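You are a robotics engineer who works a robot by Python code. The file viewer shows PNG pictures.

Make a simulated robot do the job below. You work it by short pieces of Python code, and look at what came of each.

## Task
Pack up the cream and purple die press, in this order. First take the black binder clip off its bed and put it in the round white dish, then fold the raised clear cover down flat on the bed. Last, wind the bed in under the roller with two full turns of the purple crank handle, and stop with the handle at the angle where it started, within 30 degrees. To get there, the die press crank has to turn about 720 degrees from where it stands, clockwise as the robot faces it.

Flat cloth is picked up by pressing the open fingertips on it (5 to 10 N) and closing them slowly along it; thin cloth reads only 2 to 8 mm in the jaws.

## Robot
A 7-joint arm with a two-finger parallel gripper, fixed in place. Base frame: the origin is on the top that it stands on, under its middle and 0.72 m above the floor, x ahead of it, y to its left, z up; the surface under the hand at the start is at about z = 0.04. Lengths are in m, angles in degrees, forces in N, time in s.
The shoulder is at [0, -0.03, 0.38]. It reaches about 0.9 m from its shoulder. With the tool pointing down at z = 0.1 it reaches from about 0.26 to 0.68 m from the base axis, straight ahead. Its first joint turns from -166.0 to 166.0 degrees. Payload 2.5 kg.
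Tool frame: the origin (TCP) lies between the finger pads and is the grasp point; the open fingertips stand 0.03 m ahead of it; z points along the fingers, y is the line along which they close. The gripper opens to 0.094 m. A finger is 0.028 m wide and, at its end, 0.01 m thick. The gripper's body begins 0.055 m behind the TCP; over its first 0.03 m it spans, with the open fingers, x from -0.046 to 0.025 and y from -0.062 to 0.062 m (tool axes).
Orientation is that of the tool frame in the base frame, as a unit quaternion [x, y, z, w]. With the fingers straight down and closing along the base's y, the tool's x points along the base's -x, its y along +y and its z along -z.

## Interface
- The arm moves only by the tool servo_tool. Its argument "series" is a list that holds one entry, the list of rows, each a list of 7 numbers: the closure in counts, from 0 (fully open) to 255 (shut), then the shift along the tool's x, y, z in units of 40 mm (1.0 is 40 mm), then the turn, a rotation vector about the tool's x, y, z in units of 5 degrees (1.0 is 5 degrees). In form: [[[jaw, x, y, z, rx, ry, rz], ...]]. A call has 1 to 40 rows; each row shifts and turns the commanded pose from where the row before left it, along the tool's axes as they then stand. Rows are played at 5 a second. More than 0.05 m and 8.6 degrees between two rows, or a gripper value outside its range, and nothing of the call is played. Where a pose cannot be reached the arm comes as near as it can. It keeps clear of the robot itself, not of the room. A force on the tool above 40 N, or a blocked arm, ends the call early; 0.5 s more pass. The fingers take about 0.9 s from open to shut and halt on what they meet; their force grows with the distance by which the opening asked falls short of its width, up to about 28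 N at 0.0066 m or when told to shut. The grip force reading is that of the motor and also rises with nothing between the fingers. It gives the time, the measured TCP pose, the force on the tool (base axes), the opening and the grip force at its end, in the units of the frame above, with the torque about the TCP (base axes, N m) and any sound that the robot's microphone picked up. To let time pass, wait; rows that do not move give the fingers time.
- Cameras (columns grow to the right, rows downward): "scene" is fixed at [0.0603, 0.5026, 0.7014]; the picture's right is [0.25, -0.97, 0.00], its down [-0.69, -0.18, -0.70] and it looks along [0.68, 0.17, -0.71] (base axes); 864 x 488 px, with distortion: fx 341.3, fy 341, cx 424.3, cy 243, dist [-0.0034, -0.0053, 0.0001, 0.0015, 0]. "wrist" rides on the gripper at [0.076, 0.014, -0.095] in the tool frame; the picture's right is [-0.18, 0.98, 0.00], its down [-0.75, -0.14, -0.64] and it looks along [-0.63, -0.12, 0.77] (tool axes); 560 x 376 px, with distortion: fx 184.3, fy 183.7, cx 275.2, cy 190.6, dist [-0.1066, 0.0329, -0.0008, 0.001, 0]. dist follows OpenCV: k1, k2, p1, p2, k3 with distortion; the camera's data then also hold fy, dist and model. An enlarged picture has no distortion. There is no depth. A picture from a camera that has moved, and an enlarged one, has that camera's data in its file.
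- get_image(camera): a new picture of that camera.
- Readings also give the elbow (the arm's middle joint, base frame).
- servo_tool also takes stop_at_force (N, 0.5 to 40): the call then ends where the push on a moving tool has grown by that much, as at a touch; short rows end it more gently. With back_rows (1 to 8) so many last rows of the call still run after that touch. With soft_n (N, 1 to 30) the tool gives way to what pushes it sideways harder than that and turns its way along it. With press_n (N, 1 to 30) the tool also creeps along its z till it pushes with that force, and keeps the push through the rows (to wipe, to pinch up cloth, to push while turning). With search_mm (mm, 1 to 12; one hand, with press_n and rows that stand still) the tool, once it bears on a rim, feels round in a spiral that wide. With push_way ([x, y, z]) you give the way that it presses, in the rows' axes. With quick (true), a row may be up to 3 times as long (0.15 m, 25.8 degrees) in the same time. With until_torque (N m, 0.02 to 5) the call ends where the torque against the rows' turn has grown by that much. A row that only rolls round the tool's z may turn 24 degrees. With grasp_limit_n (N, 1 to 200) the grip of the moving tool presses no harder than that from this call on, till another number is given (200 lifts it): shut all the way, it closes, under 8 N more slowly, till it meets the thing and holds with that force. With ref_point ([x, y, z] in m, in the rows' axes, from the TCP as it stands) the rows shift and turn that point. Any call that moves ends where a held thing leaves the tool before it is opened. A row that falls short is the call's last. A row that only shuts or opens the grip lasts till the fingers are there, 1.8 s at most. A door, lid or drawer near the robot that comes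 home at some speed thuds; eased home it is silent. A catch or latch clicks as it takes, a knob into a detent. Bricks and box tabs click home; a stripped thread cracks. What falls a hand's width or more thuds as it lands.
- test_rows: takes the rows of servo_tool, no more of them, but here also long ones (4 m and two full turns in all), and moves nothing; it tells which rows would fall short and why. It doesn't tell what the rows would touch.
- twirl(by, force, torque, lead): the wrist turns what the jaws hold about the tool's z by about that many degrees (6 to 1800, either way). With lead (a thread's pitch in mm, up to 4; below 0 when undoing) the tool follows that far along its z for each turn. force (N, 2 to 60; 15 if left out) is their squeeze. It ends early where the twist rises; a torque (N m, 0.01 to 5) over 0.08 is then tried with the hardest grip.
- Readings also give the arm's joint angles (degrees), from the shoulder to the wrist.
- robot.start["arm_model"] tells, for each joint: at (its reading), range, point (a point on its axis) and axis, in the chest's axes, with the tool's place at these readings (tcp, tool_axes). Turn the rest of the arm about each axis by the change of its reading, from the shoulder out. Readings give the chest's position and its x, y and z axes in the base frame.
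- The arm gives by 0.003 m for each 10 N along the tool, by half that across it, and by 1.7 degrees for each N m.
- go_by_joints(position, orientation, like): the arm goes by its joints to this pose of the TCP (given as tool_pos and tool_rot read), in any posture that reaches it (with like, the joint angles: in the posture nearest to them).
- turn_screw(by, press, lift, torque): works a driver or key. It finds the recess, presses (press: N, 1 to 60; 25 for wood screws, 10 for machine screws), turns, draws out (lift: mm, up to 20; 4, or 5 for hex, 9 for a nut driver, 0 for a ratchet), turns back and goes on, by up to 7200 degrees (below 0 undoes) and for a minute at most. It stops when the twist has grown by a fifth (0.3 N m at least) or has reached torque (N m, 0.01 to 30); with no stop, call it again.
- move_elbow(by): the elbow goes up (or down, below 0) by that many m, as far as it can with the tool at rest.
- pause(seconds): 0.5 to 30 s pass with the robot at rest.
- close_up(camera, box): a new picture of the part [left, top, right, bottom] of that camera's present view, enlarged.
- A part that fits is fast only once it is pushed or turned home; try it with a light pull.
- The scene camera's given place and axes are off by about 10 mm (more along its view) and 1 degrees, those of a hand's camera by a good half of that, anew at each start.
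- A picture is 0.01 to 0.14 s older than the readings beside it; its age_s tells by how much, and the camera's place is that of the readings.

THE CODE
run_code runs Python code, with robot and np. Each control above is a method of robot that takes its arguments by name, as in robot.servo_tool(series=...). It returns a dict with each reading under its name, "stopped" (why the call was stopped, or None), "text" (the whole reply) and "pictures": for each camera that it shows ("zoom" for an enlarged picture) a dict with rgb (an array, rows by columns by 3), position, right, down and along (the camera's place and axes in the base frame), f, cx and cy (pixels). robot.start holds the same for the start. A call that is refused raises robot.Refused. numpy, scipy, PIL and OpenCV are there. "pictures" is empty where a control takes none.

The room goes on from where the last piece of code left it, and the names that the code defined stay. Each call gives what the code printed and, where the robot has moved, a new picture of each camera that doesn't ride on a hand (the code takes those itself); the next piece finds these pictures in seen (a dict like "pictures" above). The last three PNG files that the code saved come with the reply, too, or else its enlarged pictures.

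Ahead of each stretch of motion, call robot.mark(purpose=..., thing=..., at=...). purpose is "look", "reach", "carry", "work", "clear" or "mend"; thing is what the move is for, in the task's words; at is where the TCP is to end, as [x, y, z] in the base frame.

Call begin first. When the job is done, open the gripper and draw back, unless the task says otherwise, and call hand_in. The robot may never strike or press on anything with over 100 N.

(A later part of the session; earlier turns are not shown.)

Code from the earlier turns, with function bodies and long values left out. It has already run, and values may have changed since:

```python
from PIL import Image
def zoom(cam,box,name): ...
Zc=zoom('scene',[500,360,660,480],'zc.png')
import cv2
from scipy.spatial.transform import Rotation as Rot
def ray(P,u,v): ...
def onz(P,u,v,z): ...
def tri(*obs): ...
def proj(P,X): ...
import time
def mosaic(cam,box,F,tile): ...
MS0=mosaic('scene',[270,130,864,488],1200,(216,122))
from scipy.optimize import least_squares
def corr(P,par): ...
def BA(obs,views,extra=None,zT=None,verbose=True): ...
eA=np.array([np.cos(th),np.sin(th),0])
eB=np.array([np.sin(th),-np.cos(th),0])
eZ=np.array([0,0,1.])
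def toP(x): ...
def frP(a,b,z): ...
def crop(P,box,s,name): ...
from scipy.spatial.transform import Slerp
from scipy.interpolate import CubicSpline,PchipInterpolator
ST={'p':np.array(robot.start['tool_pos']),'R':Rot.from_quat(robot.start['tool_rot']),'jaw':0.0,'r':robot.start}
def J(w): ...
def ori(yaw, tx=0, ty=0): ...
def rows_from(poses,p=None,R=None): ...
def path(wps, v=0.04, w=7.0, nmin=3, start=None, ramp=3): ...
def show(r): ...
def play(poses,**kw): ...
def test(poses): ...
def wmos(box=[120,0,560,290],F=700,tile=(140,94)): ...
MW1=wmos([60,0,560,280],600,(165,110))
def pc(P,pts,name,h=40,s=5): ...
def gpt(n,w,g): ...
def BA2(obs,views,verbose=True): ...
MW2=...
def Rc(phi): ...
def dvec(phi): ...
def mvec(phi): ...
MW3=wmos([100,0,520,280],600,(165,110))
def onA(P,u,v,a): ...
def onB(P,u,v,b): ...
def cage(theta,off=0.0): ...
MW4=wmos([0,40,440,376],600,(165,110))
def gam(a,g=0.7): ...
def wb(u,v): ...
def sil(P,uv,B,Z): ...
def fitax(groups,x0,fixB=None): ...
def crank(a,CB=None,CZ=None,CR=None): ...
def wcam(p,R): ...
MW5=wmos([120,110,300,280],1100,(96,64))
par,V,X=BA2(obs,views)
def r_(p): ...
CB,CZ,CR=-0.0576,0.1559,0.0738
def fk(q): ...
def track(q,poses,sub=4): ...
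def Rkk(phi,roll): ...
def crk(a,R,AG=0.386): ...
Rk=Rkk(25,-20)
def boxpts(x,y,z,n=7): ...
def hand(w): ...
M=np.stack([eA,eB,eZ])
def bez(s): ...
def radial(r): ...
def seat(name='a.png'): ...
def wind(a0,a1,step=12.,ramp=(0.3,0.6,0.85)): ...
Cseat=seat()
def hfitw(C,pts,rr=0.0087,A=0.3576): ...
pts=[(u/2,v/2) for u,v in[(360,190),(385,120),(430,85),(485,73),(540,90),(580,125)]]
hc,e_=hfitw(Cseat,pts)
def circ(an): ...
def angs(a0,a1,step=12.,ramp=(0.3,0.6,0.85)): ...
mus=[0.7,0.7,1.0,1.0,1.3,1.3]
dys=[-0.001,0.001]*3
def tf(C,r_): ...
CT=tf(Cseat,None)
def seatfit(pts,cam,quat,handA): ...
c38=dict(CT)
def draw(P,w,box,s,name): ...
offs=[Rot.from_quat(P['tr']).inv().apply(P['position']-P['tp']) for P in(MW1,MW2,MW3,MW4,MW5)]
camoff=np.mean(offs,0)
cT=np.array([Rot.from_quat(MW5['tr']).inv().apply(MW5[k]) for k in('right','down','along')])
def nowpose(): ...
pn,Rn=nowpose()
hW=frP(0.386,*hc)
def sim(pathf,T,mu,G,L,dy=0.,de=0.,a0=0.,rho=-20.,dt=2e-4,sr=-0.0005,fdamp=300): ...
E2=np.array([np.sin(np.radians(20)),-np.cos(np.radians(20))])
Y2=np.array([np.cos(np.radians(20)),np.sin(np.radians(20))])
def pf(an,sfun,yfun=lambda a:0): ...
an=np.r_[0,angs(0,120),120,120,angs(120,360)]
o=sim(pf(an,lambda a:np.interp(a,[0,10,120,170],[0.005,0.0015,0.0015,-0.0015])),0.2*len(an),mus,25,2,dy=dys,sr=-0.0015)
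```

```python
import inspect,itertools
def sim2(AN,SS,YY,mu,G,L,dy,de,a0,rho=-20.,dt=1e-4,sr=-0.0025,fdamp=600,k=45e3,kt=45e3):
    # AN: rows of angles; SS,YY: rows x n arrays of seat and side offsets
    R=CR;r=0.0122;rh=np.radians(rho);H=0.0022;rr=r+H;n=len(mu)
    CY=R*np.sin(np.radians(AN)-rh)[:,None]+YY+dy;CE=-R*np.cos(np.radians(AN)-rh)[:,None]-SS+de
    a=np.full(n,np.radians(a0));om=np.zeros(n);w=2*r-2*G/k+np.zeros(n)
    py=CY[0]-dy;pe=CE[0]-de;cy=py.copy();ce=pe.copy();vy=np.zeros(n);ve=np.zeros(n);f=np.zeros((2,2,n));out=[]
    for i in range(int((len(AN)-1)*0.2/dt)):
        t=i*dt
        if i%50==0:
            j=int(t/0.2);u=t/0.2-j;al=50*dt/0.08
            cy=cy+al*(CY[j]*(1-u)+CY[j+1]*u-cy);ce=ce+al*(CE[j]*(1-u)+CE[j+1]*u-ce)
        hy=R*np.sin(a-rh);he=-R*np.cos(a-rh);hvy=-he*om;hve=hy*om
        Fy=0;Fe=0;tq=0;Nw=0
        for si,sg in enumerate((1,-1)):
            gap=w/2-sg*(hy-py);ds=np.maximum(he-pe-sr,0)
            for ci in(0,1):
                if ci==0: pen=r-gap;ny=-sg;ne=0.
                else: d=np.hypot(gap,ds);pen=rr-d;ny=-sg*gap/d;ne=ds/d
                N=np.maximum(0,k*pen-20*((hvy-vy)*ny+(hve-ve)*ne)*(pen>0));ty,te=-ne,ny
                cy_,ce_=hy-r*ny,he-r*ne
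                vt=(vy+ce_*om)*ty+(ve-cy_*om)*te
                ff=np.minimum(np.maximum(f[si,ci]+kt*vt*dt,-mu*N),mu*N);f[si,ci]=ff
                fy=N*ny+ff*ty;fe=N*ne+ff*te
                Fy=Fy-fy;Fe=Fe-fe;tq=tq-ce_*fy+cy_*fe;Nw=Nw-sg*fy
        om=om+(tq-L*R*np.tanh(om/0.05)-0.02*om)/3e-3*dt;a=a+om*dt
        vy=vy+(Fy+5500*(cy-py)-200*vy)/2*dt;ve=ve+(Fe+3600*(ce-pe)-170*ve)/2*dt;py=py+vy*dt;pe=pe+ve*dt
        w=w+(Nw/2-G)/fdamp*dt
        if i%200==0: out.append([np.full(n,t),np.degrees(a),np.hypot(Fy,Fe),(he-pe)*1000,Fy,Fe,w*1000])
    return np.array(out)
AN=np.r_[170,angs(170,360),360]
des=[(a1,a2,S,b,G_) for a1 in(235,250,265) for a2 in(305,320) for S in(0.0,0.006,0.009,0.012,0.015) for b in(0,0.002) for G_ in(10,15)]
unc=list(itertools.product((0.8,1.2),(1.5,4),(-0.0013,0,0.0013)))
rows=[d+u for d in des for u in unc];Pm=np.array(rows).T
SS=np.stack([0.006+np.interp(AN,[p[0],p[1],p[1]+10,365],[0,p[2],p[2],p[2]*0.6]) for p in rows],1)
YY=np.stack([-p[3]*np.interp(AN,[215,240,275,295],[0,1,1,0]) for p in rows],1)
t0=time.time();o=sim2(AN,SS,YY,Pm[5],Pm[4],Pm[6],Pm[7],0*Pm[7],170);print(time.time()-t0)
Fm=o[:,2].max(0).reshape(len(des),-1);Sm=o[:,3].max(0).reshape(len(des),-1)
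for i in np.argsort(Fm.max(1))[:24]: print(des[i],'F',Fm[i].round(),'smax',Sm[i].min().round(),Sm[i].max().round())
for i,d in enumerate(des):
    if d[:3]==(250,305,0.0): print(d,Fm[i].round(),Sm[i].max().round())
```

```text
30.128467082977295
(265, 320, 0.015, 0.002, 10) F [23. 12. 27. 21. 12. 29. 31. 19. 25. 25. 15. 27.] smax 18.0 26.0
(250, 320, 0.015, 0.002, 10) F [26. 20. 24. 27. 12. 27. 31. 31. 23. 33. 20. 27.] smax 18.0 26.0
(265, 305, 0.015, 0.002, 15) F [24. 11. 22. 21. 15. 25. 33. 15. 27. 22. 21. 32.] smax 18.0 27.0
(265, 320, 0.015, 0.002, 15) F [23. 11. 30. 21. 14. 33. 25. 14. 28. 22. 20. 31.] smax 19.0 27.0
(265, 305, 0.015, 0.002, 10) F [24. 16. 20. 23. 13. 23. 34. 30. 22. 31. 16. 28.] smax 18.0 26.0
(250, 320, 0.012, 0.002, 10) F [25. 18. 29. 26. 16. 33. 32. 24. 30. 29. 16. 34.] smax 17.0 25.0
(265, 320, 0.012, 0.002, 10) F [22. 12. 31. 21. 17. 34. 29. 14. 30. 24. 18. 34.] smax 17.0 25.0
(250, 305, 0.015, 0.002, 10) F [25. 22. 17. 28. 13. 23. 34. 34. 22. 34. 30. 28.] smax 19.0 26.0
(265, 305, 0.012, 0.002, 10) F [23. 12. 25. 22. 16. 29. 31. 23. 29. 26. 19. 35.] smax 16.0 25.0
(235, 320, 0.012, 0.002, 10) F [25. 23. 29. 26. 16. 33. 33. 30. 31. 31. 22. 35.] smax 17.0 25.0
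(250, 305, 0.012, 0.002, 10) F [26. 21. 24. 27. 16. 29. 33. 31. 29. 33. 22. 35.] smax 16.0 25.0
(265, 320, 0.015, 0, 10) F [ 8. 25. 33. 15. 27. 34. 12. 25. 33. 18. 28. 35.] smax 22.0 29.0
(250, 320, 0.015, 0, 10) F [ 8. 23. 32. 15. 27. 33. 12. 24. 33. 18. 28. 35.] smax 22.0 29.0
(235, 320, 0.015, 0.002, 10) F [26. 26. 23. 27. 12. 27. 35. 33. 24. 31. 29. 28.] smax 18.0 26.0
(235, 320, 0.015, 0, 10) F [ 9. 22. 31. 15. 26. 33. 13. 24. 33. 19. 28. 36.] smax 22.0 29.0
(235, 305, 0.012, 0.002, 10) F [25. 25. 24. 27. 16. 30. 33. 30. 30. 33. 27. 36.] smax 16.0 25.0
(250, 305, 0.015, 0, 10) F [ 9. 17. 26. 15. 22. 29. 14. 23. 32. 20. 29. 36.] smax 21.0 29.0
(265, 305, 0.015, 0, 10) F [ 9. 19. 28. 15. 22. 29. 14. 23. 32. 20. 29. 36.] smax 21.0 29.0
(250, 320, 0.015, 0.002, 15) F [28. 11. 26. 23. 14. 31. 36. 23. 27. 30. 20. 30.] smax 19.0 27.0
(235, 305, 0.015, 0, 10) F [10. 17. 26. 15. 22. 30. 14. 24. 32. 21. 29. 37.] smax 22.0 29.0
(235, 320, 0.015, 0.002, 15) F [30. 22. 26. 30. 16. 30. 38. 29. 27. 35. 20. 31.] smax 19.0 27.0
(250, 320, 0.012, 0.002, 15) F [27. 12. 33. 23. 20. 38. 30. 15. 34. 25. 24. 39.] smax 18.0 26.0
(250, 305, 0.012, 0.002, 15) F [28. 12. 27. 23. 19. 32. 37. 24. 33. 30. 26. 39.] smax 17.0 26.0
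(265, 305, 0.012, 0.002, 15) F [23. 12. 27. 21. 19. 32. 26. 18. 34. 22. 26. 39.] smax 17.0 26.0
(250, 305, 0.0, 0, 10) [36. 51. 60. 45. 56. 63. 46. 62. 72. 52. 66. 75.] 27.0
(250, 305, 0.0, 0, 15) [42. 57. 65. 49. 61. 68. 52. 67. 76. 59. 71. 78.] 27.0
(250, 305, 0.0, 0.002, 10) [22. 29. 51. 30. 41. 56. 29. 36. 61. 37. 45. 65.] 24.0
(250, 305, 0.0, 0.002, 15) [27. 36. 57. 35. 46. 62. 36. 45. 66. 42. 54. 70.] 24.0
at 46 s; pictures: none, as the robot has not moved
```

```python
AN=np.r_[0,angs(0,200),200]
des=[(s_,G_) for s_ in(0.002,0.0035,0.005,0.0065) for G_ in(12,18,25)]
unc=list(itertools.product((0.8,1.2),(1.5,4),(-0.0013,0,0.0013)))
rows=[d+u for d in des for u in unc];Pm=np.array(rows).T
SS=np.stack([np.interp(AN,[0,30],[0.0065,p[0]]) for p in rows],1)
o=sim2(AN,SS,0*SS,Pm[2],Pm[1],Pm[3],Pm[4],0*Pm[4],0)
Fm=o[5:,2].max(0).reshape(len(des),-1);Sm=o[:,3].min(0).reshape(len(des),-1)
for i,d in enumerate(des): print(d,Fm[i].round(),Sm[i].min().round(1))
def hp(a,rho,zc=0.0145,phi=25):
    R=Rkk(phi,rho);t=np.radians(a)
    return frP(0.386,CB+CR*np.sin(t),CZ+CR*np.cos(t))-zc*R.apply([0,0,1]),R
print('roll sign',toP(Rkk(25,-20).apply([0,0,1])))
rho_of=PchipInterpolator([316.6,345,385,500,540,585,630,675,720],[-36,-32,-20,-20,-12,7,31,57,82])
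aa=np.arange(316.6,721,12);aa[-1]=720
poses=[(*hp(a,float(rho_of(a))),255) for a in aa]
qn=np.array(ST['r']['joint angles']);Q=track(qn,poses)
for a,ps,q in zip(aa,poses,Q):
    f,b=hand(0.026);f=(ps[0]+ps[1].apply(f))@M.T;b=(ps[0]+ps[1].apply(b))@M.T;pt=fk(q)[3]
    print('%.0f rho %.0f psi %.0f'%(a,rho_of(a),a-rho_of(a)),q.round(),'minz %.3f %.3f maxA %.3f'%(f[:,2].min(),b[:,2].min(),max(f[:,0].max(),b[:,0].max())),'elbow',toP(pt[3]).round(2),'wrist',toP(pt[5]).round(2))
ST['p'],ST['R']=pn,Rn
test(poses)
```

```text
(0.002, 12) [14. 16. 18. 16. 16. 19. 16. 19. 22. 18. 19. 22.] 4.8
(0.002, 18) [16. 16. 19. 17. 17. 20. 18. 20. 22. 20. 20. 23.] 5.0
(0.002, 25) [17. 16. 21. 19. 18. 21. 21. 21. 24. 23. 22. 24.] 5.2
(0.0035, 12) [17. 12. 15. 19. 14. 15. 19. 15. 18. 21. 18. 17.] 4.9
(0.0035, 18) [18. 13. 16. 20. 15. 16. 20. 17. 18. 23. 19. 19.] 5.0
(0.0035, 25) [18. 14. 16. 21. 17. 17. 22. 19. 20. 25. 22. 20.] 5.2
(0.005, 12) [21. 16. 13. 23. 18. 15. 24. 20. 17. 26. 22. 19.] 4.8
(0.005, 18) [21. 17. 13. 23. 19. 16. 25. 22. 18. 27. 24. 20.] 5.0
(0.005, 25) [22. 18. 14. 24. 20. 17. 26. 23. 20. 29. 26. 23.] 5.2
(0.0065, 12) [25. 20. 17. 26. 23. 18. 28. 25. 22. 29. 27. 23.] 4.8
(0.0065, 18) [25. 21. 17. 28. 23. 20. 30. 26. 23. 32. 28. 24.] 4.9
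(0.0065, 25) [26. 23. 18. 29. 24. 20. 31. 28. 24. 33. 30. 26.] 5.1
roll sign [ 0.4226  0.31   -0.8517]
317 rho -36 psi 353 [-61.  39.  28. 122. 102. -62. -85.] minz 0.179 0.215 maxA 0.405 elbow [ 0.22 -0.06  0.64] wrist [ 0.29 -0.23  0.37]
329 rho -35 psi 363 [-58.  36.  28. 124. 102. -60. -86.] minz 0.189 0.227 maxA 0.405 elbow [ 0.21 -0.05  0.66] wrist [ 0.29 -0.21  0.38]
341 rho -33 psi 373 [-56.  34.  28. 126. 101. -57. -87.] minz 0.196 0.236 maxA 0.405 elbow [ 0.2  -0.04  0.67] wrist [ 0.29 -0.19  0.39]
353 rho -30 psi 383 [-52.  31.  28. 129.  99. -52. -87.] minz 0.200 0.243 maxA 0.405 elbow [ 0.19 -0.02  0.68] wrist [ 0.29 -0.17  0.4 ]
365 rho -25 psi 390 [-48.  28.  28. 132.  97. -45. -86.] minz 0.201 0.248 maxA 0.405 elbow [ 0.18 -0.01  0.69] wrist [ 0.29 -0.14  0.41]
377 rho -21 psi 398 [-44.  27.  27. 134.  93. -39. -84.] minz 0.199 0.248 maxA 0.405 elbow [0.17 0.01 0.69] wrist [ 0.29 -0.11  0.41]
389 rho -20 psi 409 [-42.  27.  26. 135.  90. -37. -82.] minz 0.194 0.243 maxA 0.405 elbow [0.17 0.02 0.69] wrist [ 0.29 -0.09  0.41]
401 rho -20 psi 421 [-41.  28.  25. 136.  85. -36. -80.] minz 0.185 0.234 maxA 0.405 elbow [0.18 0.02 0.69] wrist [ 0.29 -0.08  0.4 ]
413 rho -20 psi 433 [-40.  29.  24. 137.  80. -36. -76.] minz 0.174 0.223 maxA 0.405 elbow [0.19 0.02 0.68] wrist [ 0.29 -0.07  0.39]
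425 rho -20 psi 445 [-39.  31.  23. 137.  75. -36. -72.] minz 0.161 0.210 maxA 0.405 elbow [0.2  0.03 0.67] wrist [ 0.29 -0.06  0.37]
437 rho -20 psi 457 [-39.  34.  23. 137.  71. -37. -69.] minz 0.146 0.196 maxA 0.405 elbow [0.21 0.03 0.66] wrist [ 0.29 -0.05  0.36]
449 rho -20 psi 469 [-38.  37.  23. 137.  67. -39. -65.] minz 0.131 0.180 maxA 0.405 elbow [0.23 0.04 0.65] wrist [ 0.29 -0.05  0.34]
461 rho -20 psi 481 [-38.  40.  23. 137.  64. -40. -63.] minz 0.115 0.165 maxA 0.405 elbow [0.24 0.04 0.64] wrist [ 0.29 -0.05  0.33]
473 rho -20 psi 493 [-39.  43.  23. 136.  62. -42. -60.] minz 0.101 0.150 maxA 0.405 elbow [0.25 0.04 0.62] wrist [ 0.29 -0.06  0.31]
485 rho -20 psi 505 [-40.  46.  23. 135.  61. -44. -58.] minz 0.087 0.137 maxA 0.405 elbow [0.26 0.03 0.61] wrist [ 0.29 -0.06  0.3 ]
497 rho -20 psi 517 [-41.  48.  23. 134.  61. -45. -57.] minz 0.075 0.125 maxA 0.405 elbow [0.27 0.03 0.6 ] wrist [ 0.29 -0.07  0.29]
509 rho -19 psi 528 [-43.  50.  24. 133.  61. -46. -56.] minz 0.066 0.116 maxA 0.405 elbow [0.28 0.02 0.59] wrist [ 0.29 -0.09  0.28]
521 rho -17 psi 538 [-43.  51.  25. 132.  60. -46. -54.] minz 0.060 0.111 maxA 0.405 elbow [0.29 0.02 0.58] wrist [ 0.29 -0.09  0.28]
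533 rho -14 psi 547 [-42.  52.  26. 132.  59. -45. -52.] minz 0.058 0.110 maxA 0.405 elbow [0.29 0.02 0.58] wrist [ 0.29 -0.1   0.28]
545 rho -11 psi 555 [-41.  52.  28. 132.  57. -43. -50.] minz 0.058 0.112 maxA 0.405 elbow [0.29 0.03 0.58] wrist [ 0.29 -0.1   0.28]
557 rho -6 psi 563 [-39.  52.  30. 132.  55. -41. -47.] minz 0.063 0.118 maxA 0.405 elbow [0.29 0.03 0.58] wrist [ 0.29 -0.1   0.28]
569 rho -1 psi 569 [-36.  52.  33. 133.  51. -39. -44.] minz 0.071 0.127 maxA 0.405 elbow [0.28 0.05 0.58] wrist [ 0.29 -0.1   0.29]
581 rho 5 psi 576 [-32.  52.  37. 133.  46. -37. -40.] minz 0.078 0.136 maxA 0.405 elbow [0.28 0.07 0.58] wrist [ 0.29 -0.09  0.3 ]
593 rho 11 psi 582 [-27.  52.  41. 134.  42. -35. -37.] minz 0.087 0.145 maxA 0.405 elbow [0.28 0.09 0.58] wrist [ 0.29 -0.08  0.31]
605 rho 17 psi 588 [-21.  53.  45. 135.  37. -32. -34.] minz 0.098 0.156 maxA 0.405 elbow [0.27 0.12 0.58] wrist [ 0.29 -0.07  0.31]
617 rho 24 psi 593 [-15.  54.  50. 136.  32. -30. -32.] minz 0.111 0.162 maxA 0.405 elbow [0.26 0.15 0.57] wrist [ 0.29 -0.05  0.32]
629 rho 30 psi 598 [ -8.  57.  55. 137.  27. -27. -30.] minz 0.125 0.168 maxA 0.405 elbow [0.25 0.19 0.56] wrist [ 0.29 -0.03  0.33]
641 rho 37 psi 604 [ -1.  60.  59. 138.  23. -24. -29.] minz 0.139 0.174 maxA 0.405 elbow [0.23 0.23 0.54] wrist [ 0.29 -0.01  0.33]
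653 rho 44 psi 609 [  6.  65.  63. 138.  19. -20. -28.] minz 0.153 0.179 maxA 0.405 elbow [0.22 0.26 0.52] wrist [0.29 0.01 0.33]
665 rho 51 psi 614 [ 12.  70.  66. 138.  16. -15. -29.] minz 0.167 0.183 maxA 0.405 elbow [0.19 0.3  0.49] wrist [0.29 0.04 0.32]
677 rho 58 psi 619 [ 18.  75.  68. 137.  13. -10. -29.] minz 0.179 0.185 maxA 0.405 elbow [0.17 0.33 0.46] wrist [0.29 0.06 0.32]
689 rho 65 psi 624 [ 23.  81.  69. 136.  12.  -5. -30.] minz 0.189 0.185 maxA 0.405 elbow [0.14 0.35 0.43] wrist [0.29 0.08 0.3 ]
701 rho 71 psi 629 [ 28.  86.  70. 134.  11.   2. -31.] minz 0.196 0.184 maxA 0.405 elbow [0.12 0.36 0.39] wrist [0.29 0.11 0.29]
720 rho 82 psi 638 [ 34.  94.  69. 131.  10.  12. -32.] minz 0.199 0.176 maxA 0.405 elbow [0.08 0.37 0.34] wrist [0.29 0.14 0.26]
34 every row is in reach
at 46 s; pictures: scene
```

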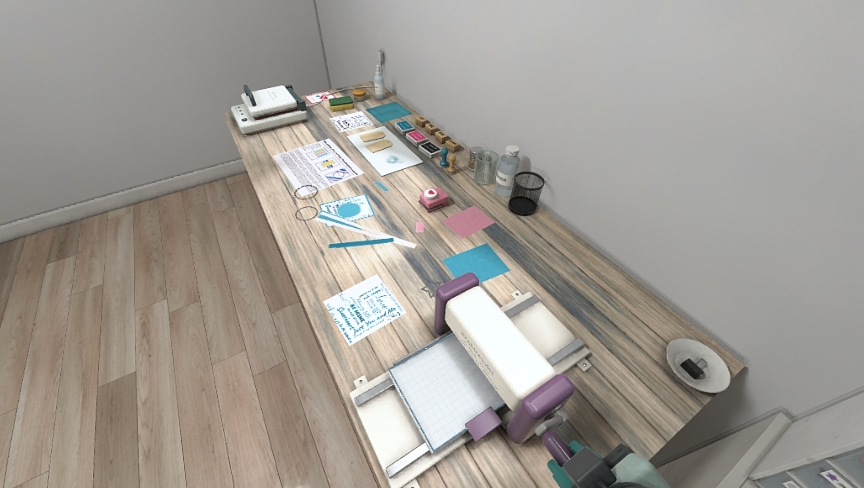

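```python
ST['p']=0.5*(pn+np.array(ST['r']['tool_pos']));ST['R']=Rn
a_now=316.6;jo=J(0.038)
pT,RT=hp(a_now,-36,0.015)
robot.mark(purpose='mend',thing='re-seat the purple crank handle in the fingers',at=pT.tolist())
p0,R0=ST['p'],ST['R'];sl=Slerp([0,1],Rot.concatenate([R0,RT]))
pl=[(p0,R0,jo)]+[(p0+(pT-p0)*f,sl(f),jo) for f in(0.2,0.55,0.85,1)]
r=play(pl)
def look(name='a.png'):
    P=[nowpose() for _ in range(1)];pm=0.5*(P[0][0]+np.array(ST['r']['tool_pos']));Rm=P[0][1]
    z=robot.close_up(camera='wrist',box=[225,120,345,220])['pictures']['zoom'];z['cam']='wrist';z['tr']=Rm.as_quat();z['tp']=z['position']-Rm.apply(camoff)
    C=corr(z,par);im=gam(z['rgb'],0.55).copy()
    def circs(b,zz,col):
        for a_,rr in((0.3576,0.0090),(0.3745,0.0122)):
            c=np.array([frP(a_,b+rr*np.cos(x),zz+rr*np.sin(x)) for x in np.linspace(0,2*np.pi,36)])
            for u,v in proj(C,c): cv2.circle(im,(int(round(u)),int(round(v))),1,col,-1)
    circs(CB+CR*np.sin(np.radians(a_now)),CZ+CR*np.cos(np.radians(a_now)),(255,255,0))
    Image.fromarray(im).resize((1120,750),Image.BICUBIC).save(name)
    hW=frP(0.386,CB+CR*np.sin(np.radians(a_now)),CZ+CR*np.cos(np.radians(a_now)))
    print('pose err in tool',ST['R'].inv().apply(pm-ST['p']),np.degrees((ST['R'].inv()*Rm).as_rotvec()),'handle(model) in tool',Rm.inv().apply(hW-pm))
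    return C,pm,Rm
C,pm,Rm=look()
```

```text
t: 47.5
tool_pos: [0.1835, 0.3549, 0.2195]
tool_rot: [-0.42, 0.833, -0.194, 0.304]
wrist_force: [-0.1, 0.7, 0.4]
ft_torque: [-0.04, 0.01, -0.01]
opening: 0.0383
grip_force: 0.2
joint angles: [-60.4, 38.8, 28.0, 122.3, 101.9, -61.5, -85.4]
elbow: [0.1082, 0.2015, 0.6436]
joints allow a turn about the tool's z of: [260.0, -80.0]
chest position: [-0.0004, 0.0009, 0.3802]
chest axes: [[1.0, 0.0, 0.0], [0.0, 1.0, 0.0], [0.0, 0.0, 1.0]]
stops so far: 1, the hardest at 45 N
P [ 0.3811 -0.1199  0.2195] err [-0.0015  0.0036 -0.001 ] [-0.6953 -0.0518  0.0801]
pose err in tool [-0.0015  0.0027 -0.0007] [-0.8025 -0.078   0.1813] handle(model) in tool [ 0.0016 -0.0029  0.0156]
at 48 s; pictures: scene, a.png
```

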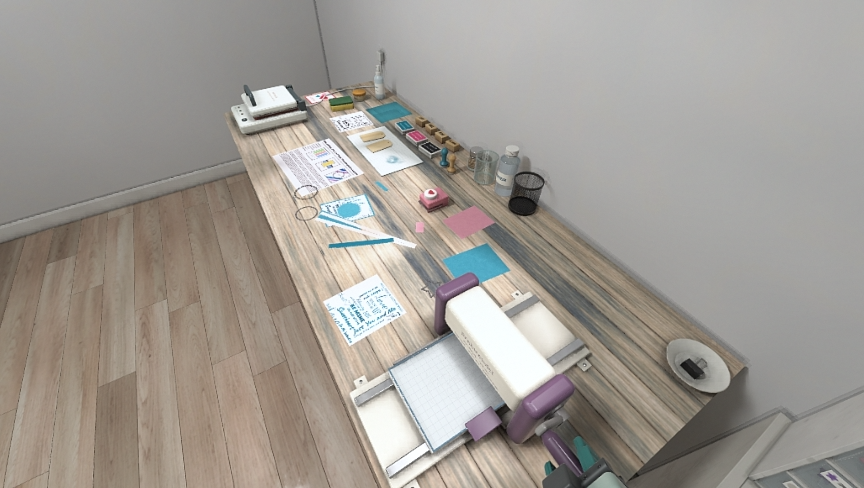

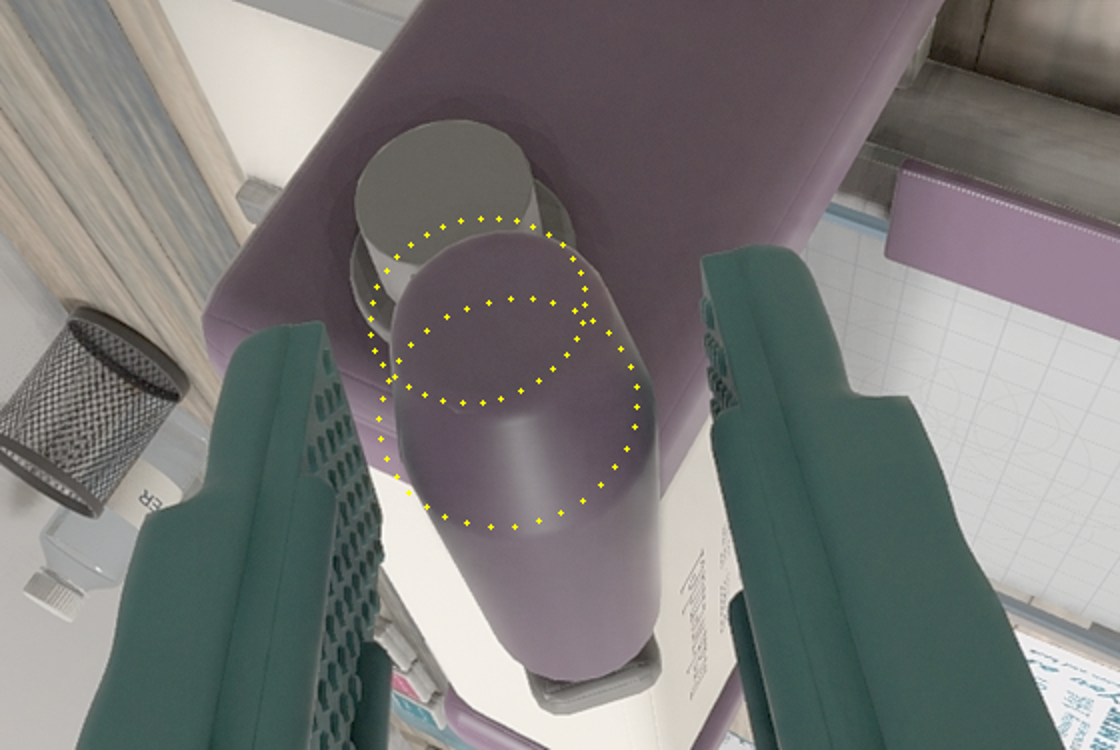

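```python
h2=lambda L:[((u+.5)/2-.5,(v+.5)/2-.5) for u,v in L]
def cfit(C,pts,A,rr=None):
    Q=np.array([toP(onA(C,*uv,A))[1:] for uv in pts]);s=least_squares(lambda p:np.linalg.norm(Q-p[:2],axis=1)-(rr or p[2]),np.r_[Q.mean(0)+[0,0.003],0.01]);return s.x,np.abs(s.fun).max()
hb,e1=cfit(C,h2([(357,205),(370,160),(400,130),(450,120),(500,133),(528,170),(532,200),(372,250)]),0.4285,0.014)
ht,e2=cfit(C,h2([(392,330),(403,285),(440,250),(500,232),(550,240),(590,272)]),0.3576,0.009)
print(hb,e1,ht,e2,'R',np.linalg.norm(ht[:2]-hb[:2]),'a',np.degrees(np.arctan2(*(ht[:2]-hb[:2]))))
Szz=zoom('scene',[525,385,615,465],'b.png')
```

```text
[-0.0578  0.158   0.01  ] 0.0007235747626191304 [-0.1106  0.2101  0.01  ] 0.00030368278125852965 R 0.07414783299603675 a -45.392783995597476
b.png (486, 864, 3) 2053.6 -445.4 -855.4
at 48 s; pictures: b.png
```

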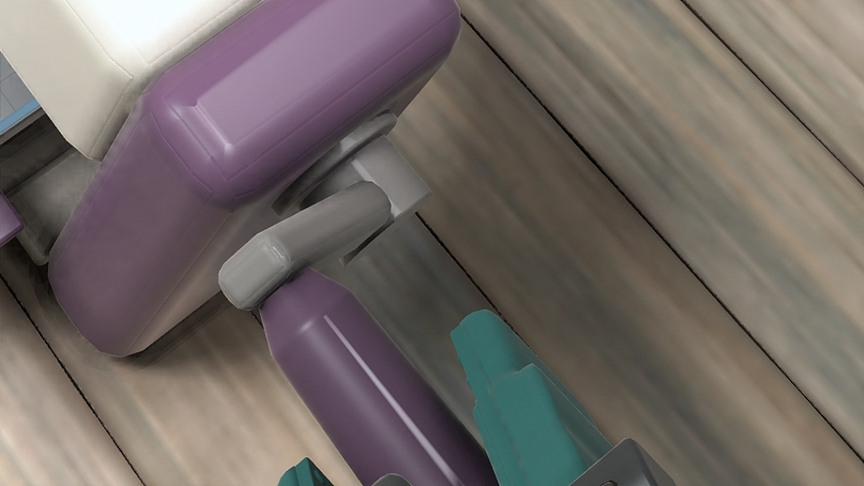

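```python
CB,CZ,CR=-0.0577,0.1565,0.074
ST['p'],ST['R']=pm,Rm
rho_of=PchipInterpolator([314,345,385,500,540,590,645],[-36,-33,-20,-20,-14,-1,17])
zc_of=lambda a:float(np.interp(a,[314,370,420,520,560],[0.0155,0.0155,0.0135,0.0135,0.0155]))
def wp(a): return (*hp(a,float(rho_of(a)),zc_of(a)),255)
robot.mark(purpose='work',thing='wind the purple crank handle on, clockwise',at=hp(720,30)[0].tolist())
r=play([(pm,Rm,255)]+[wp(a) for a in(318,325,332,339,346,353,360,366)],grasp_limit_n=18,stop_at_force=28)
def radial(r,zc=0.0155):
    q=toP(np.array(r['tool_pos'])+zc*Rot.from_quat(r['tool_rot']).apply([0,0,1]));a=np.arctan2(q[1]-CB,q[2]-CZ);F=toP(r['wrist_force']);p=toP(r['tool_pos']);T=toP(r['ft_torque'])[0]
    print('angle',np.degrees(a),'rad',np.hypot(q[1]-CB,q[2]-CZ),'F ax,rad,tan',F[0],F[1]*np.sin(a)+F[2]*np.cos(a),F[1]*np.cos(a)-F[2]*np.sin(a),'TA',T,'about hub',T+(p[2]-CZ)*F[1]-(p[1]-CB)*F[2]);return np.degrees(a)
a_now=radial(r);C,pm,Rm=look()
```

```text
t: 51.7
tool_pos: [0.2259, 0.312, 0.2415]
tool_rot: [-0.41, 0.862, -0.11, 0.275]
wrist_force: [-1.6, 5.4, 0.5]
ft_torque: [0.3, 0.22, 0.01]
opening: 0.0245
grip_force: 17.1
joint angles: [-47.8, 27.9, 28.0, 131.9, 96.9, -44.6, -85.7]
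elbow: [0.1204, 0.129, 0.6856]
joints allow a turn about the tool's z of: [260.0, -80.0]
chest position: [-0.0004, 0.0009, 0.3802]
chest axes: [[1.0, 0.0, 0.0], [0.0, 1.0, 0.0], [0.0, 0.0, 1.0]]
stops so far: 1, the hardest at 45 N
P [ 0.3806 -0.0596  0.2415] err [-0.0018  0.0033 -0.0013] [-0.7506 -0.0599  0.1989]
angle 3.144306998718696 rad 0.07233144540533605 F ax,rad,tan 2.7042672413554625 0.2282649587525002 -4.960325976781913 TA 0.367495825027113 about hub -0.05150597545262314
pose err in tool [-0.0005  0.003  -0.0008] [-0.9807 -0.2379  0.1831] handle(model) in tool [-0.0002 -0.      0.0146]
at 52 s; pictures: scene, a.png
```

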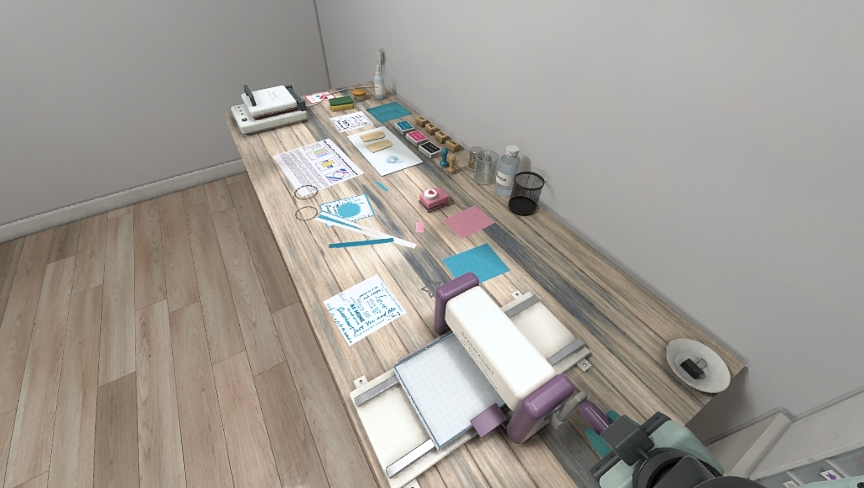

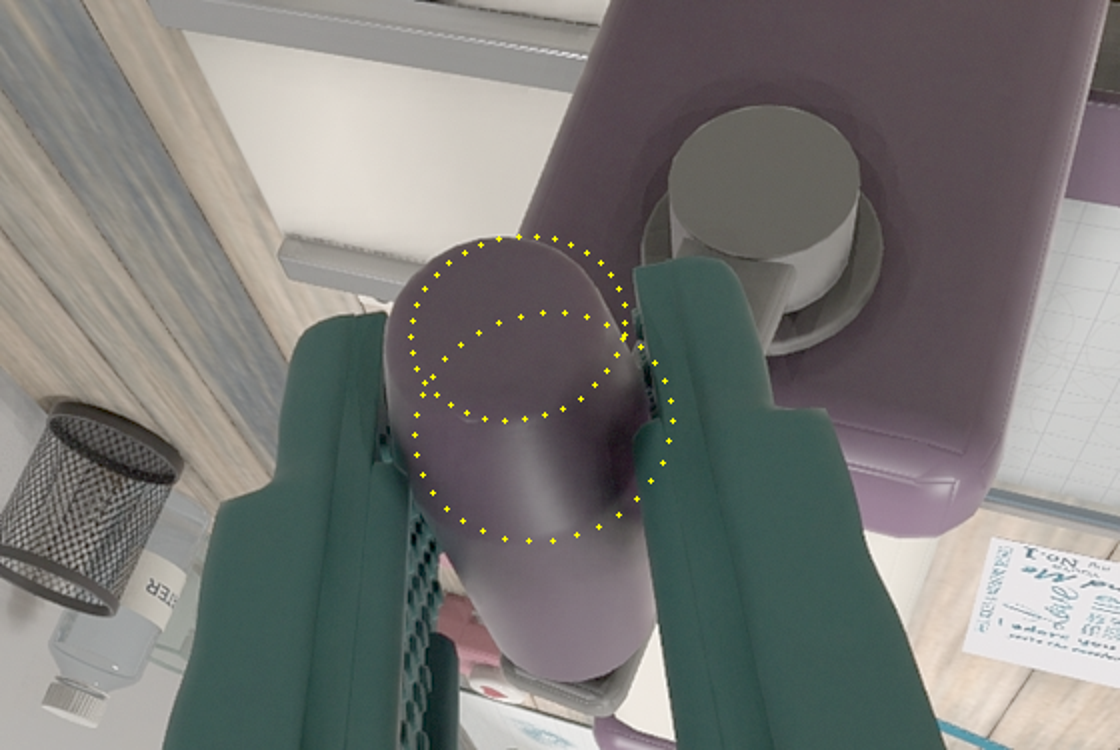

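```python
def wp(a):
    rho=float(rho_of(a));p,R=hp(a,rho,zc_of(a))
    return p-R.apply([0,1,0])*0.0012*float(np.interp(a,[366,400,520,560],[0,1,1,0])),R,255
pl=[wp(a) for a in angs(366,645)]
t=robot.test_rows(series=[rows_from(pl)])['text'];print(t,len(pl))
Q=track(np.array(ST['r']['joint angles']),pl);print(Q[-1].round(),toP(fk(Q[-1])[3][3]))
if 'every row' in t:
    r=play(pl,grasp_limit_n=14);a_now=radial(r);C,pm,Rm=look()
    Sz=zoom('scene',[340,290,680,488],'b.png')
```

```text
every row is in reach 26
[-21.  42.  48. 136.  46. -25. -37.] [0.2302 0.1045 0.6349]
t: 57.3
tool_pos: [0.1778, 0.3565, 0.1874]
tool_rot: [-0.341, 0.904, 0.218, 0.14]
wrist_force: [-2.4, 1.9, -3.3]
ft_torque: [0.15, 0.12, 0.15]
opening: 0.0246
grip_force: 13.9
joint angles: [-21.1, 42.0, 47.4, 136.7, 44.8, -24.5, -35.6]
elbow: [0.2378, 0.0893, 0.6344]
joints allow a turn about the tool's z of: [260.0, -250.0]
chest position: [-0.0004, 0.0009, 0.3802]
chest axes: [[1.0, 0.0, 0.0], [0.0, 1.0, 0.0], [0.0, 0.0, 1.0]]
stops so far: 1, the hardest at 45 N
P [ 0.3782 -0.125   0.1874] err [-0.0008 -0.0009 -0.0017] [-0.3294  0.1177  0.1602]
angle -76.26916906416922 rad 0.07364124558854526 F ax,rad,tan -0.34293770449323707 2.1715545352371266 -3.9276894774571955 TA 0.1908436198789217 about hub -0.12537060276582176
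pose err in tool [0.002  0.0008 0.0005] [-0.4331  0.0772  0.0782] handle(model) in tool [-0.0014 -0.001   0.0165]
b.png (486, 864, 3) 829.8 222.7 -114.3
at 57 s; pictures: scene, a.png, b.png
```

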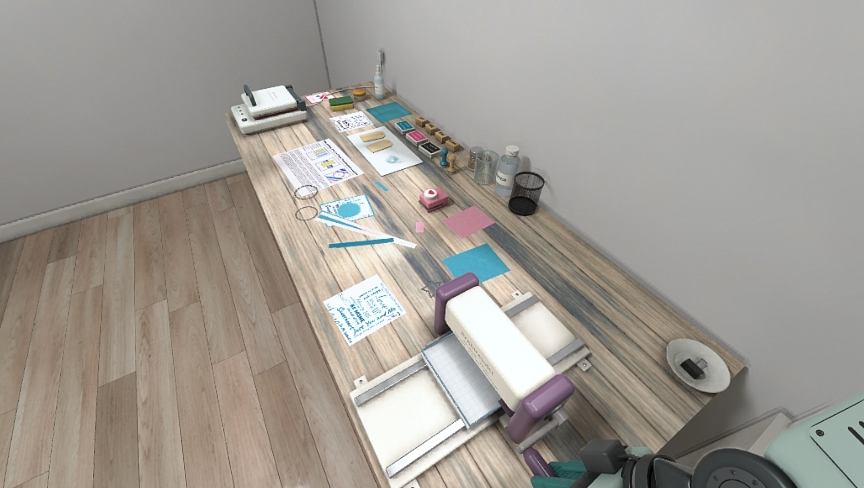

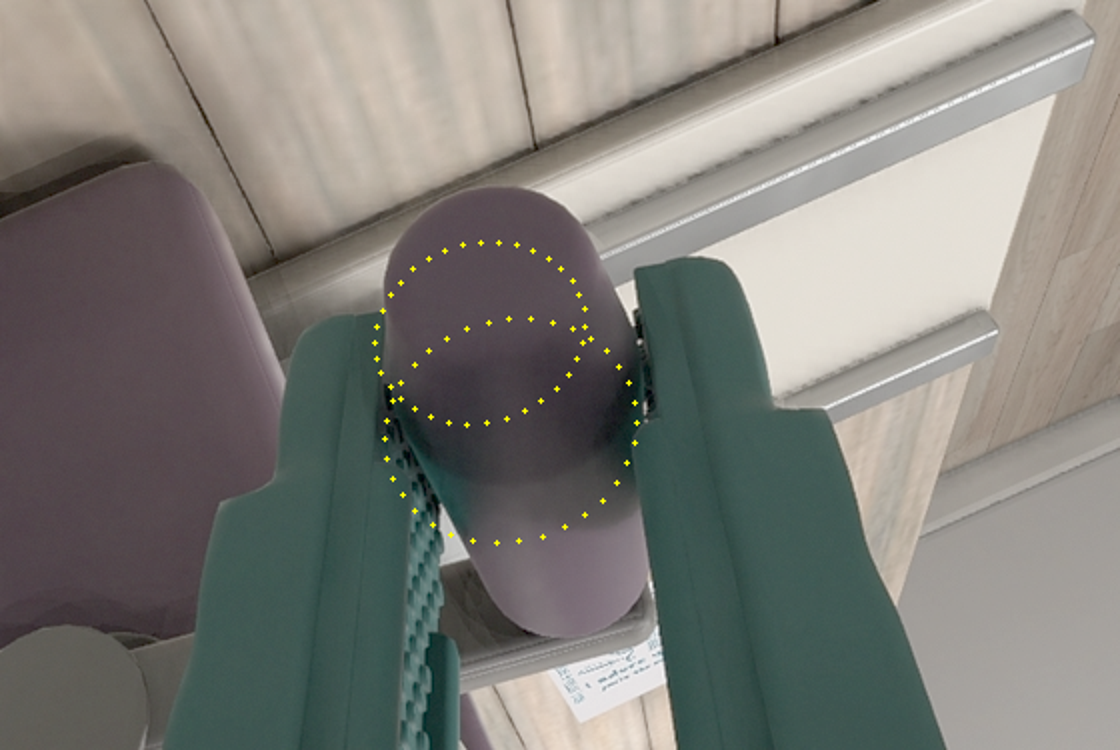

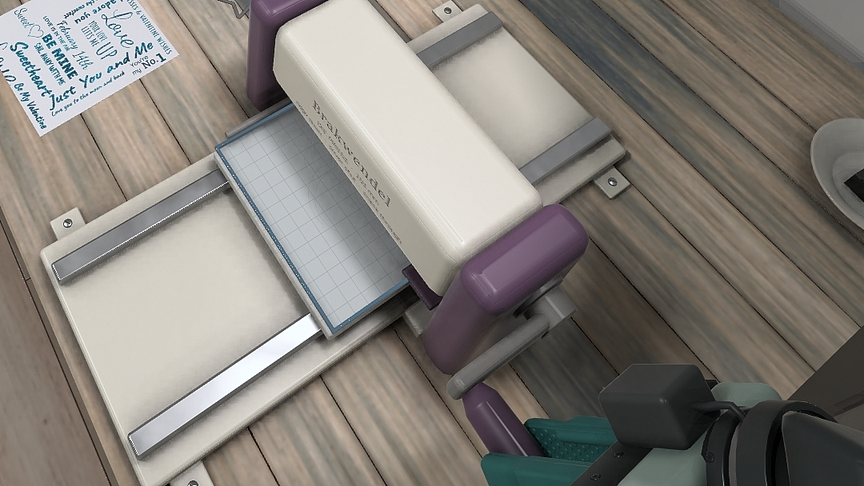

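```python
ht,e2=cfit(C,h2([(384,285),(397,238),(435,200),(490,185),(545,196),(583,228)]),0.3576,0.009)
a_h=np.degrees(np.arctan2(ht[0]-CB,ht[1]-CZ))+720;print(ht,e2,a_h,np.hypot(ht[0]-CB,ht[1]-CZ))
Sz['cam']='scene';Cb=corr(Sz,par);print('cover rear',toP(onz(Cb,215,148,0.078)),toP(onz(Cb,333,335,0.078)))
qn=np.array(ST['r']['joint angles'])
for r2,r3 in((-45,35),(-52,28),(-52,0),(-55,-20)):
    g=[(*hp(a_h,x,0.017),0) for x in np.linspace(17,r2,10)[1:]]
    w=[(*hp(a,r2+(r3-r2)*(a-a_h)/(720-a_h),0.017),0) for a in np.linspace(a_h,720,12)[1:]]
    Q=track(qn,g+w);el=np.array([toP(fk(q)[3][3]) for q in Q])
    print(r2,r3,'step',np.abs(np.diff(Q,axis=0)).max(0).round(),'mid',Q[8].round(),'end',Q[-1].round(),'elbow B max %.2f'%el[:,1].max(),'min|q6|',np.abs(Q[:,5]).min().round())
```

```text
[-0.1325  0.1685  0.01  ] 0.00014822468039659385 639.1473776979269 0.07572096409116458
cover rear [ 0.6629 -0.156   0.078 ] [ 0.507  -0.1567  0.078 ]
-45 35 step [15.  7. 12.  4. 17.  9. 13.] mid [-69.  49.  24. 115. 102. -71. -84.] end [ 15.  47.  65. 139.  39.  -7. -44.] elbow B max 0.24 min|q6| 7.0
-52 28 step [16.  7. 12.  4. 17. 10. 13.] mid [-72.  52.  22. 112. 104. -77. -87.] end [  9.  39.  61. 139.  44.  -8. -45.] elbow B max 0.20 min|q6| 8.0
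-52 0 step [10.  4.  6.  3. 13.  8. 10.] mid [-72.  52.  22. 112. 104. -77. -87.] end [-35.  22.  28. 136.  87. -16. -77.] elbow B max 0.05 min|q6| 16.0
-55 -20 step [10.  4.  6.  4. 14.  8. 10.] mid [-74.  54.  22. 110. 104. -79. -88.] end [-47.  26.  28. 132.  98. -39. -86.] elbow B max 0.05 min|q6| 26.0
at 57 s; pictures: none, as the robot has not moved
```

```python
jo=J(0.038);p0,R0=ST['p'],ST['R']
st=np.cumsum([4,7,8.3,8.3,8.3,8.3,8.3,8.3,7,4.2]);r2=17-st[-1];print(r2)
g=[(p0,R0,jo)]
d0=p0-hp(a_h,17,0.017)[0]
for i,x in enumerate(st):
    p,R=hp(a_h,17-x,0.017);g.append((p+d0*max(0,1-(i+1)/3),R,jo))
g.append((g[-1][0],g[-1][1],255))
aw=angs(a_h,722,step=11)
w=[(*hp(a,r2+(-8-r2)*(1-(1-(a-a_h)/(722-a_h))**1.4),0.017),255) for a in aw]
print(np.abs(np.array(rows_from(g+w))[:,4:]).max()*5,np.linalg.norm(np.array(rows_from(g+w))[:,4:],axis=1).max()*5)
t=robot.test_rows(series=[rows_from(g+w)])['text'];print(t)
if 'every row' in t:
    robot.mark(purpose='work',thing='purple crank handle: fresh grip, then the last of the two turns',at=w[-1][0].tolist())
    r=play(g,grasp_limit_n=10)
    if not r['stopped'] and 0.022<r['opening']<0.030:
        r=play(w)
    a_now=radial(r,0.017);C,pm,Rm=look()
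    Sz=zoom('scene',[340,290,680,488],'b.png')
```

```text
-55.0
7.522354632404201 8.300000000000006
every row is in reach
t: 61.8
tool_pos: [0.164, 0.3688, 0.1764]
tool_rot: [-0.425, 0.761, -0.343, 0.349]
wrist_force: [-0.9, -0.2, 0.2]
ft_torque: [0.02, -0.01, -0.01]
opening: 0.0248
grip_force: 9.2
joint angles: [-74.7, 53.5, 20.2, 110.7, 105.0, -78.4, -87.6]
elbow: [0.0711, 0.2787, 0.5661]
joints allow a turn about the tool's z of: [270.0, -80.0]
chest position: [-0.0004, 0.0009, 0.3802]
chest axes: [[1.0, 0.0, 0.0], [0.0, 1.0, 0.0], [0.0, 0.0, 1.0]]
stops so far: 1, the hardest at 45 N
P [ 0.3772 -0.1435  0.1764] err [-0.0012 -0.001  -0.0007] [-0.0151  0.1575 -0.0806]
t: 64.3
tool_pos: [0.2239, 0.3084, 0.2462]
tool_rot: [-0.389, 0.892, 0.023, 0.227]
wrist_force: [-1.9, 2.7, 1.6]
ft_torque: [0.19, 0.16, -0.05]
opening: 0.0245
grip_force: 8.7
joint angles: [-40.7, 22.1, 26.3, 135.6, 92.8, -24.0, -81.6]
elbow: [0.115, 0.0924, 0.7044]
joints allow a turn about the tool's z of: [250.0, -90.0]
chest position: [-0.0004, 0.0009, 0.3802]
chest axes: [[1.0, 0.0, 0.0], [0.0, 1.0, 0.0], [0.0, 0.0, 1.0]]
stops so far: 1, the hardest at 45 N
P [ 0.3766 -0.0584  0.2462] err [-0.0024 -0.0007  0.0005] [-0.2538 -0.3148 -0.0685]
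angle 1.0214474539865053 rad 0.07448350349770866 F ax,rad,tan 0.5770359897177771 1.5417966265772394 -3.2787028881625537 TA 0.24741181773892634 about hub -0.04299759829248312
pose err in tool [ 0.0014  0.001  -0.0027] [-0.2843 -0.278  -0.1092] handle(model) in tool [-0.0014  0.0002  0.0195]
b.png (486, 864, 3) 829.8 222.7 -114.3
at 64 s; pictures: scene, a.png, b.png
```

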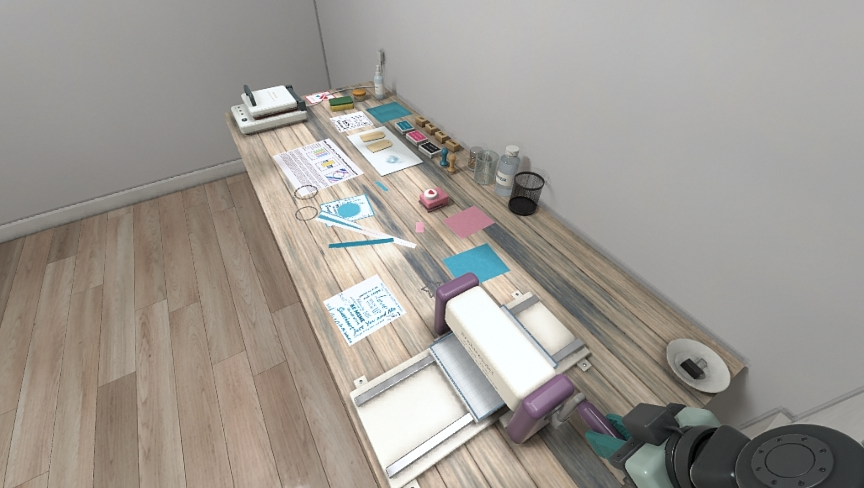

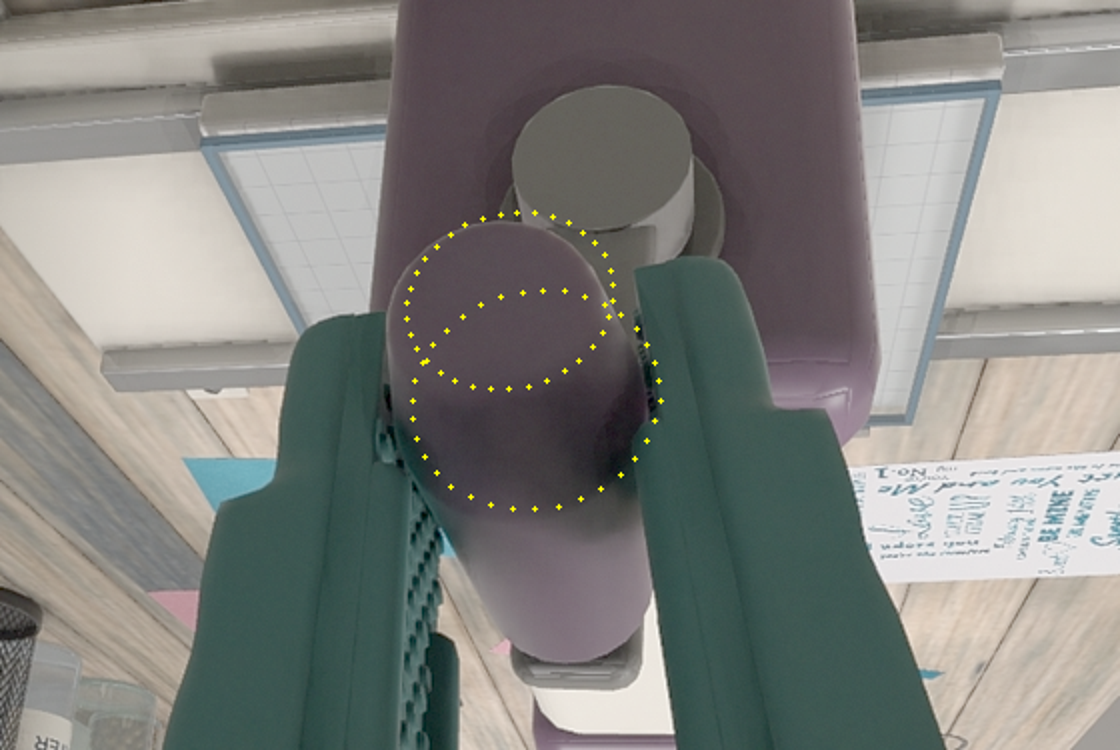

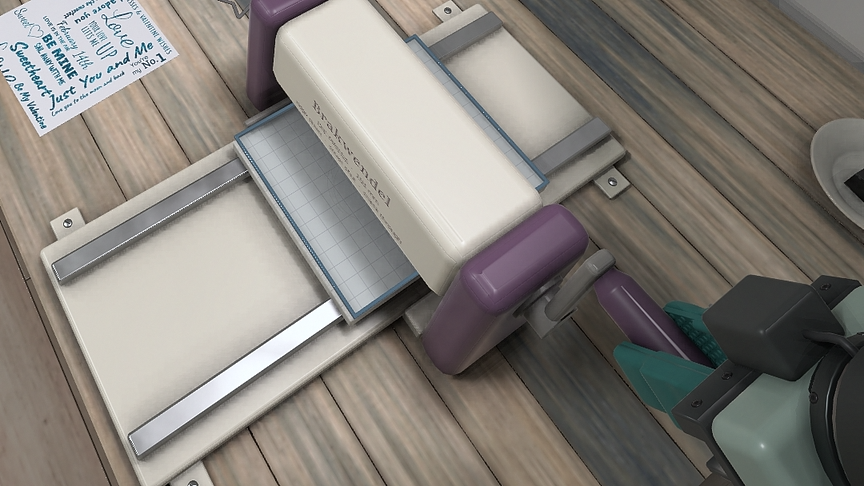

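```python
p0,R0=ST['p'],ST['R'];zt=R0.apply([0,0,1])
pe=p0-0.05*zt+np.array([0,0,0.09])
pl=[(p0,R0,J(0.05))]+path([(p0-0.035*zt+np.array([0,0,0.01]),R0,J(0.07)),(pe,R0,0)],start=(p0,R0,J(0.05)))
t=robot.test_rows(series=[rows_from(pl)])['text'];print(t)
if 'every row' in t:
    robot.mark(purpose='clear',thing='purple crank handle',at=pe.tolist())
    r=play(pl)
    Mw=wmos([130,20,440,230],700,(140,94));Image.fromarray(gam(Mw['rgb'],0.8)).save('a.png')
    Sz=zoom('scene',[340,265,750,488],'b.png')
    Sc=robot.close_up(camera='scene',box=[500,360,660,480])['pictures']['zoom']
    Image.fromarray(np.vstack([Zc['rgb'],Sc['rgb']])).save('c.png')
```

```text
every row is in reach
t: 66.9
tool_pos: [0.2048, 0.2977, 0.3786]
tool_rot: [-0.387, 0.894, 0.02, 0.225]
wrist_force: [0.5, 0.6, 0.4]
ft_torque: [0.0, 0.01, 0.03]
opening: 0.0925
grip_force: 0.0
joint angles: [-26.5, 0.6, 39.8, 129.9, 149.0, -32.4, -136.6]
elbow: [0.0186, 0.0072, 0.7459]
joints allow a turn about the tool's z of: [300.0, -30.0]
chest position: [-0.0004, 0.0009, 0.3802]
chest axes: [[1.0, 0.0, 0.0], [0.0, 1.0, 0.0], [0.0, 0.0, 1.0]]
stops so far: 1, the hardest at 45 N
P [ 0.3555 -0.0644  0.3786] err [-0.0021 -0.0009 -0.002 ] [0.0207 0.0706 0.1524]
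b.png (486, 864, 3) 711.8 177.1 -38.8
at 67 s; pictures: scene, a.png, b.png, c.png
```

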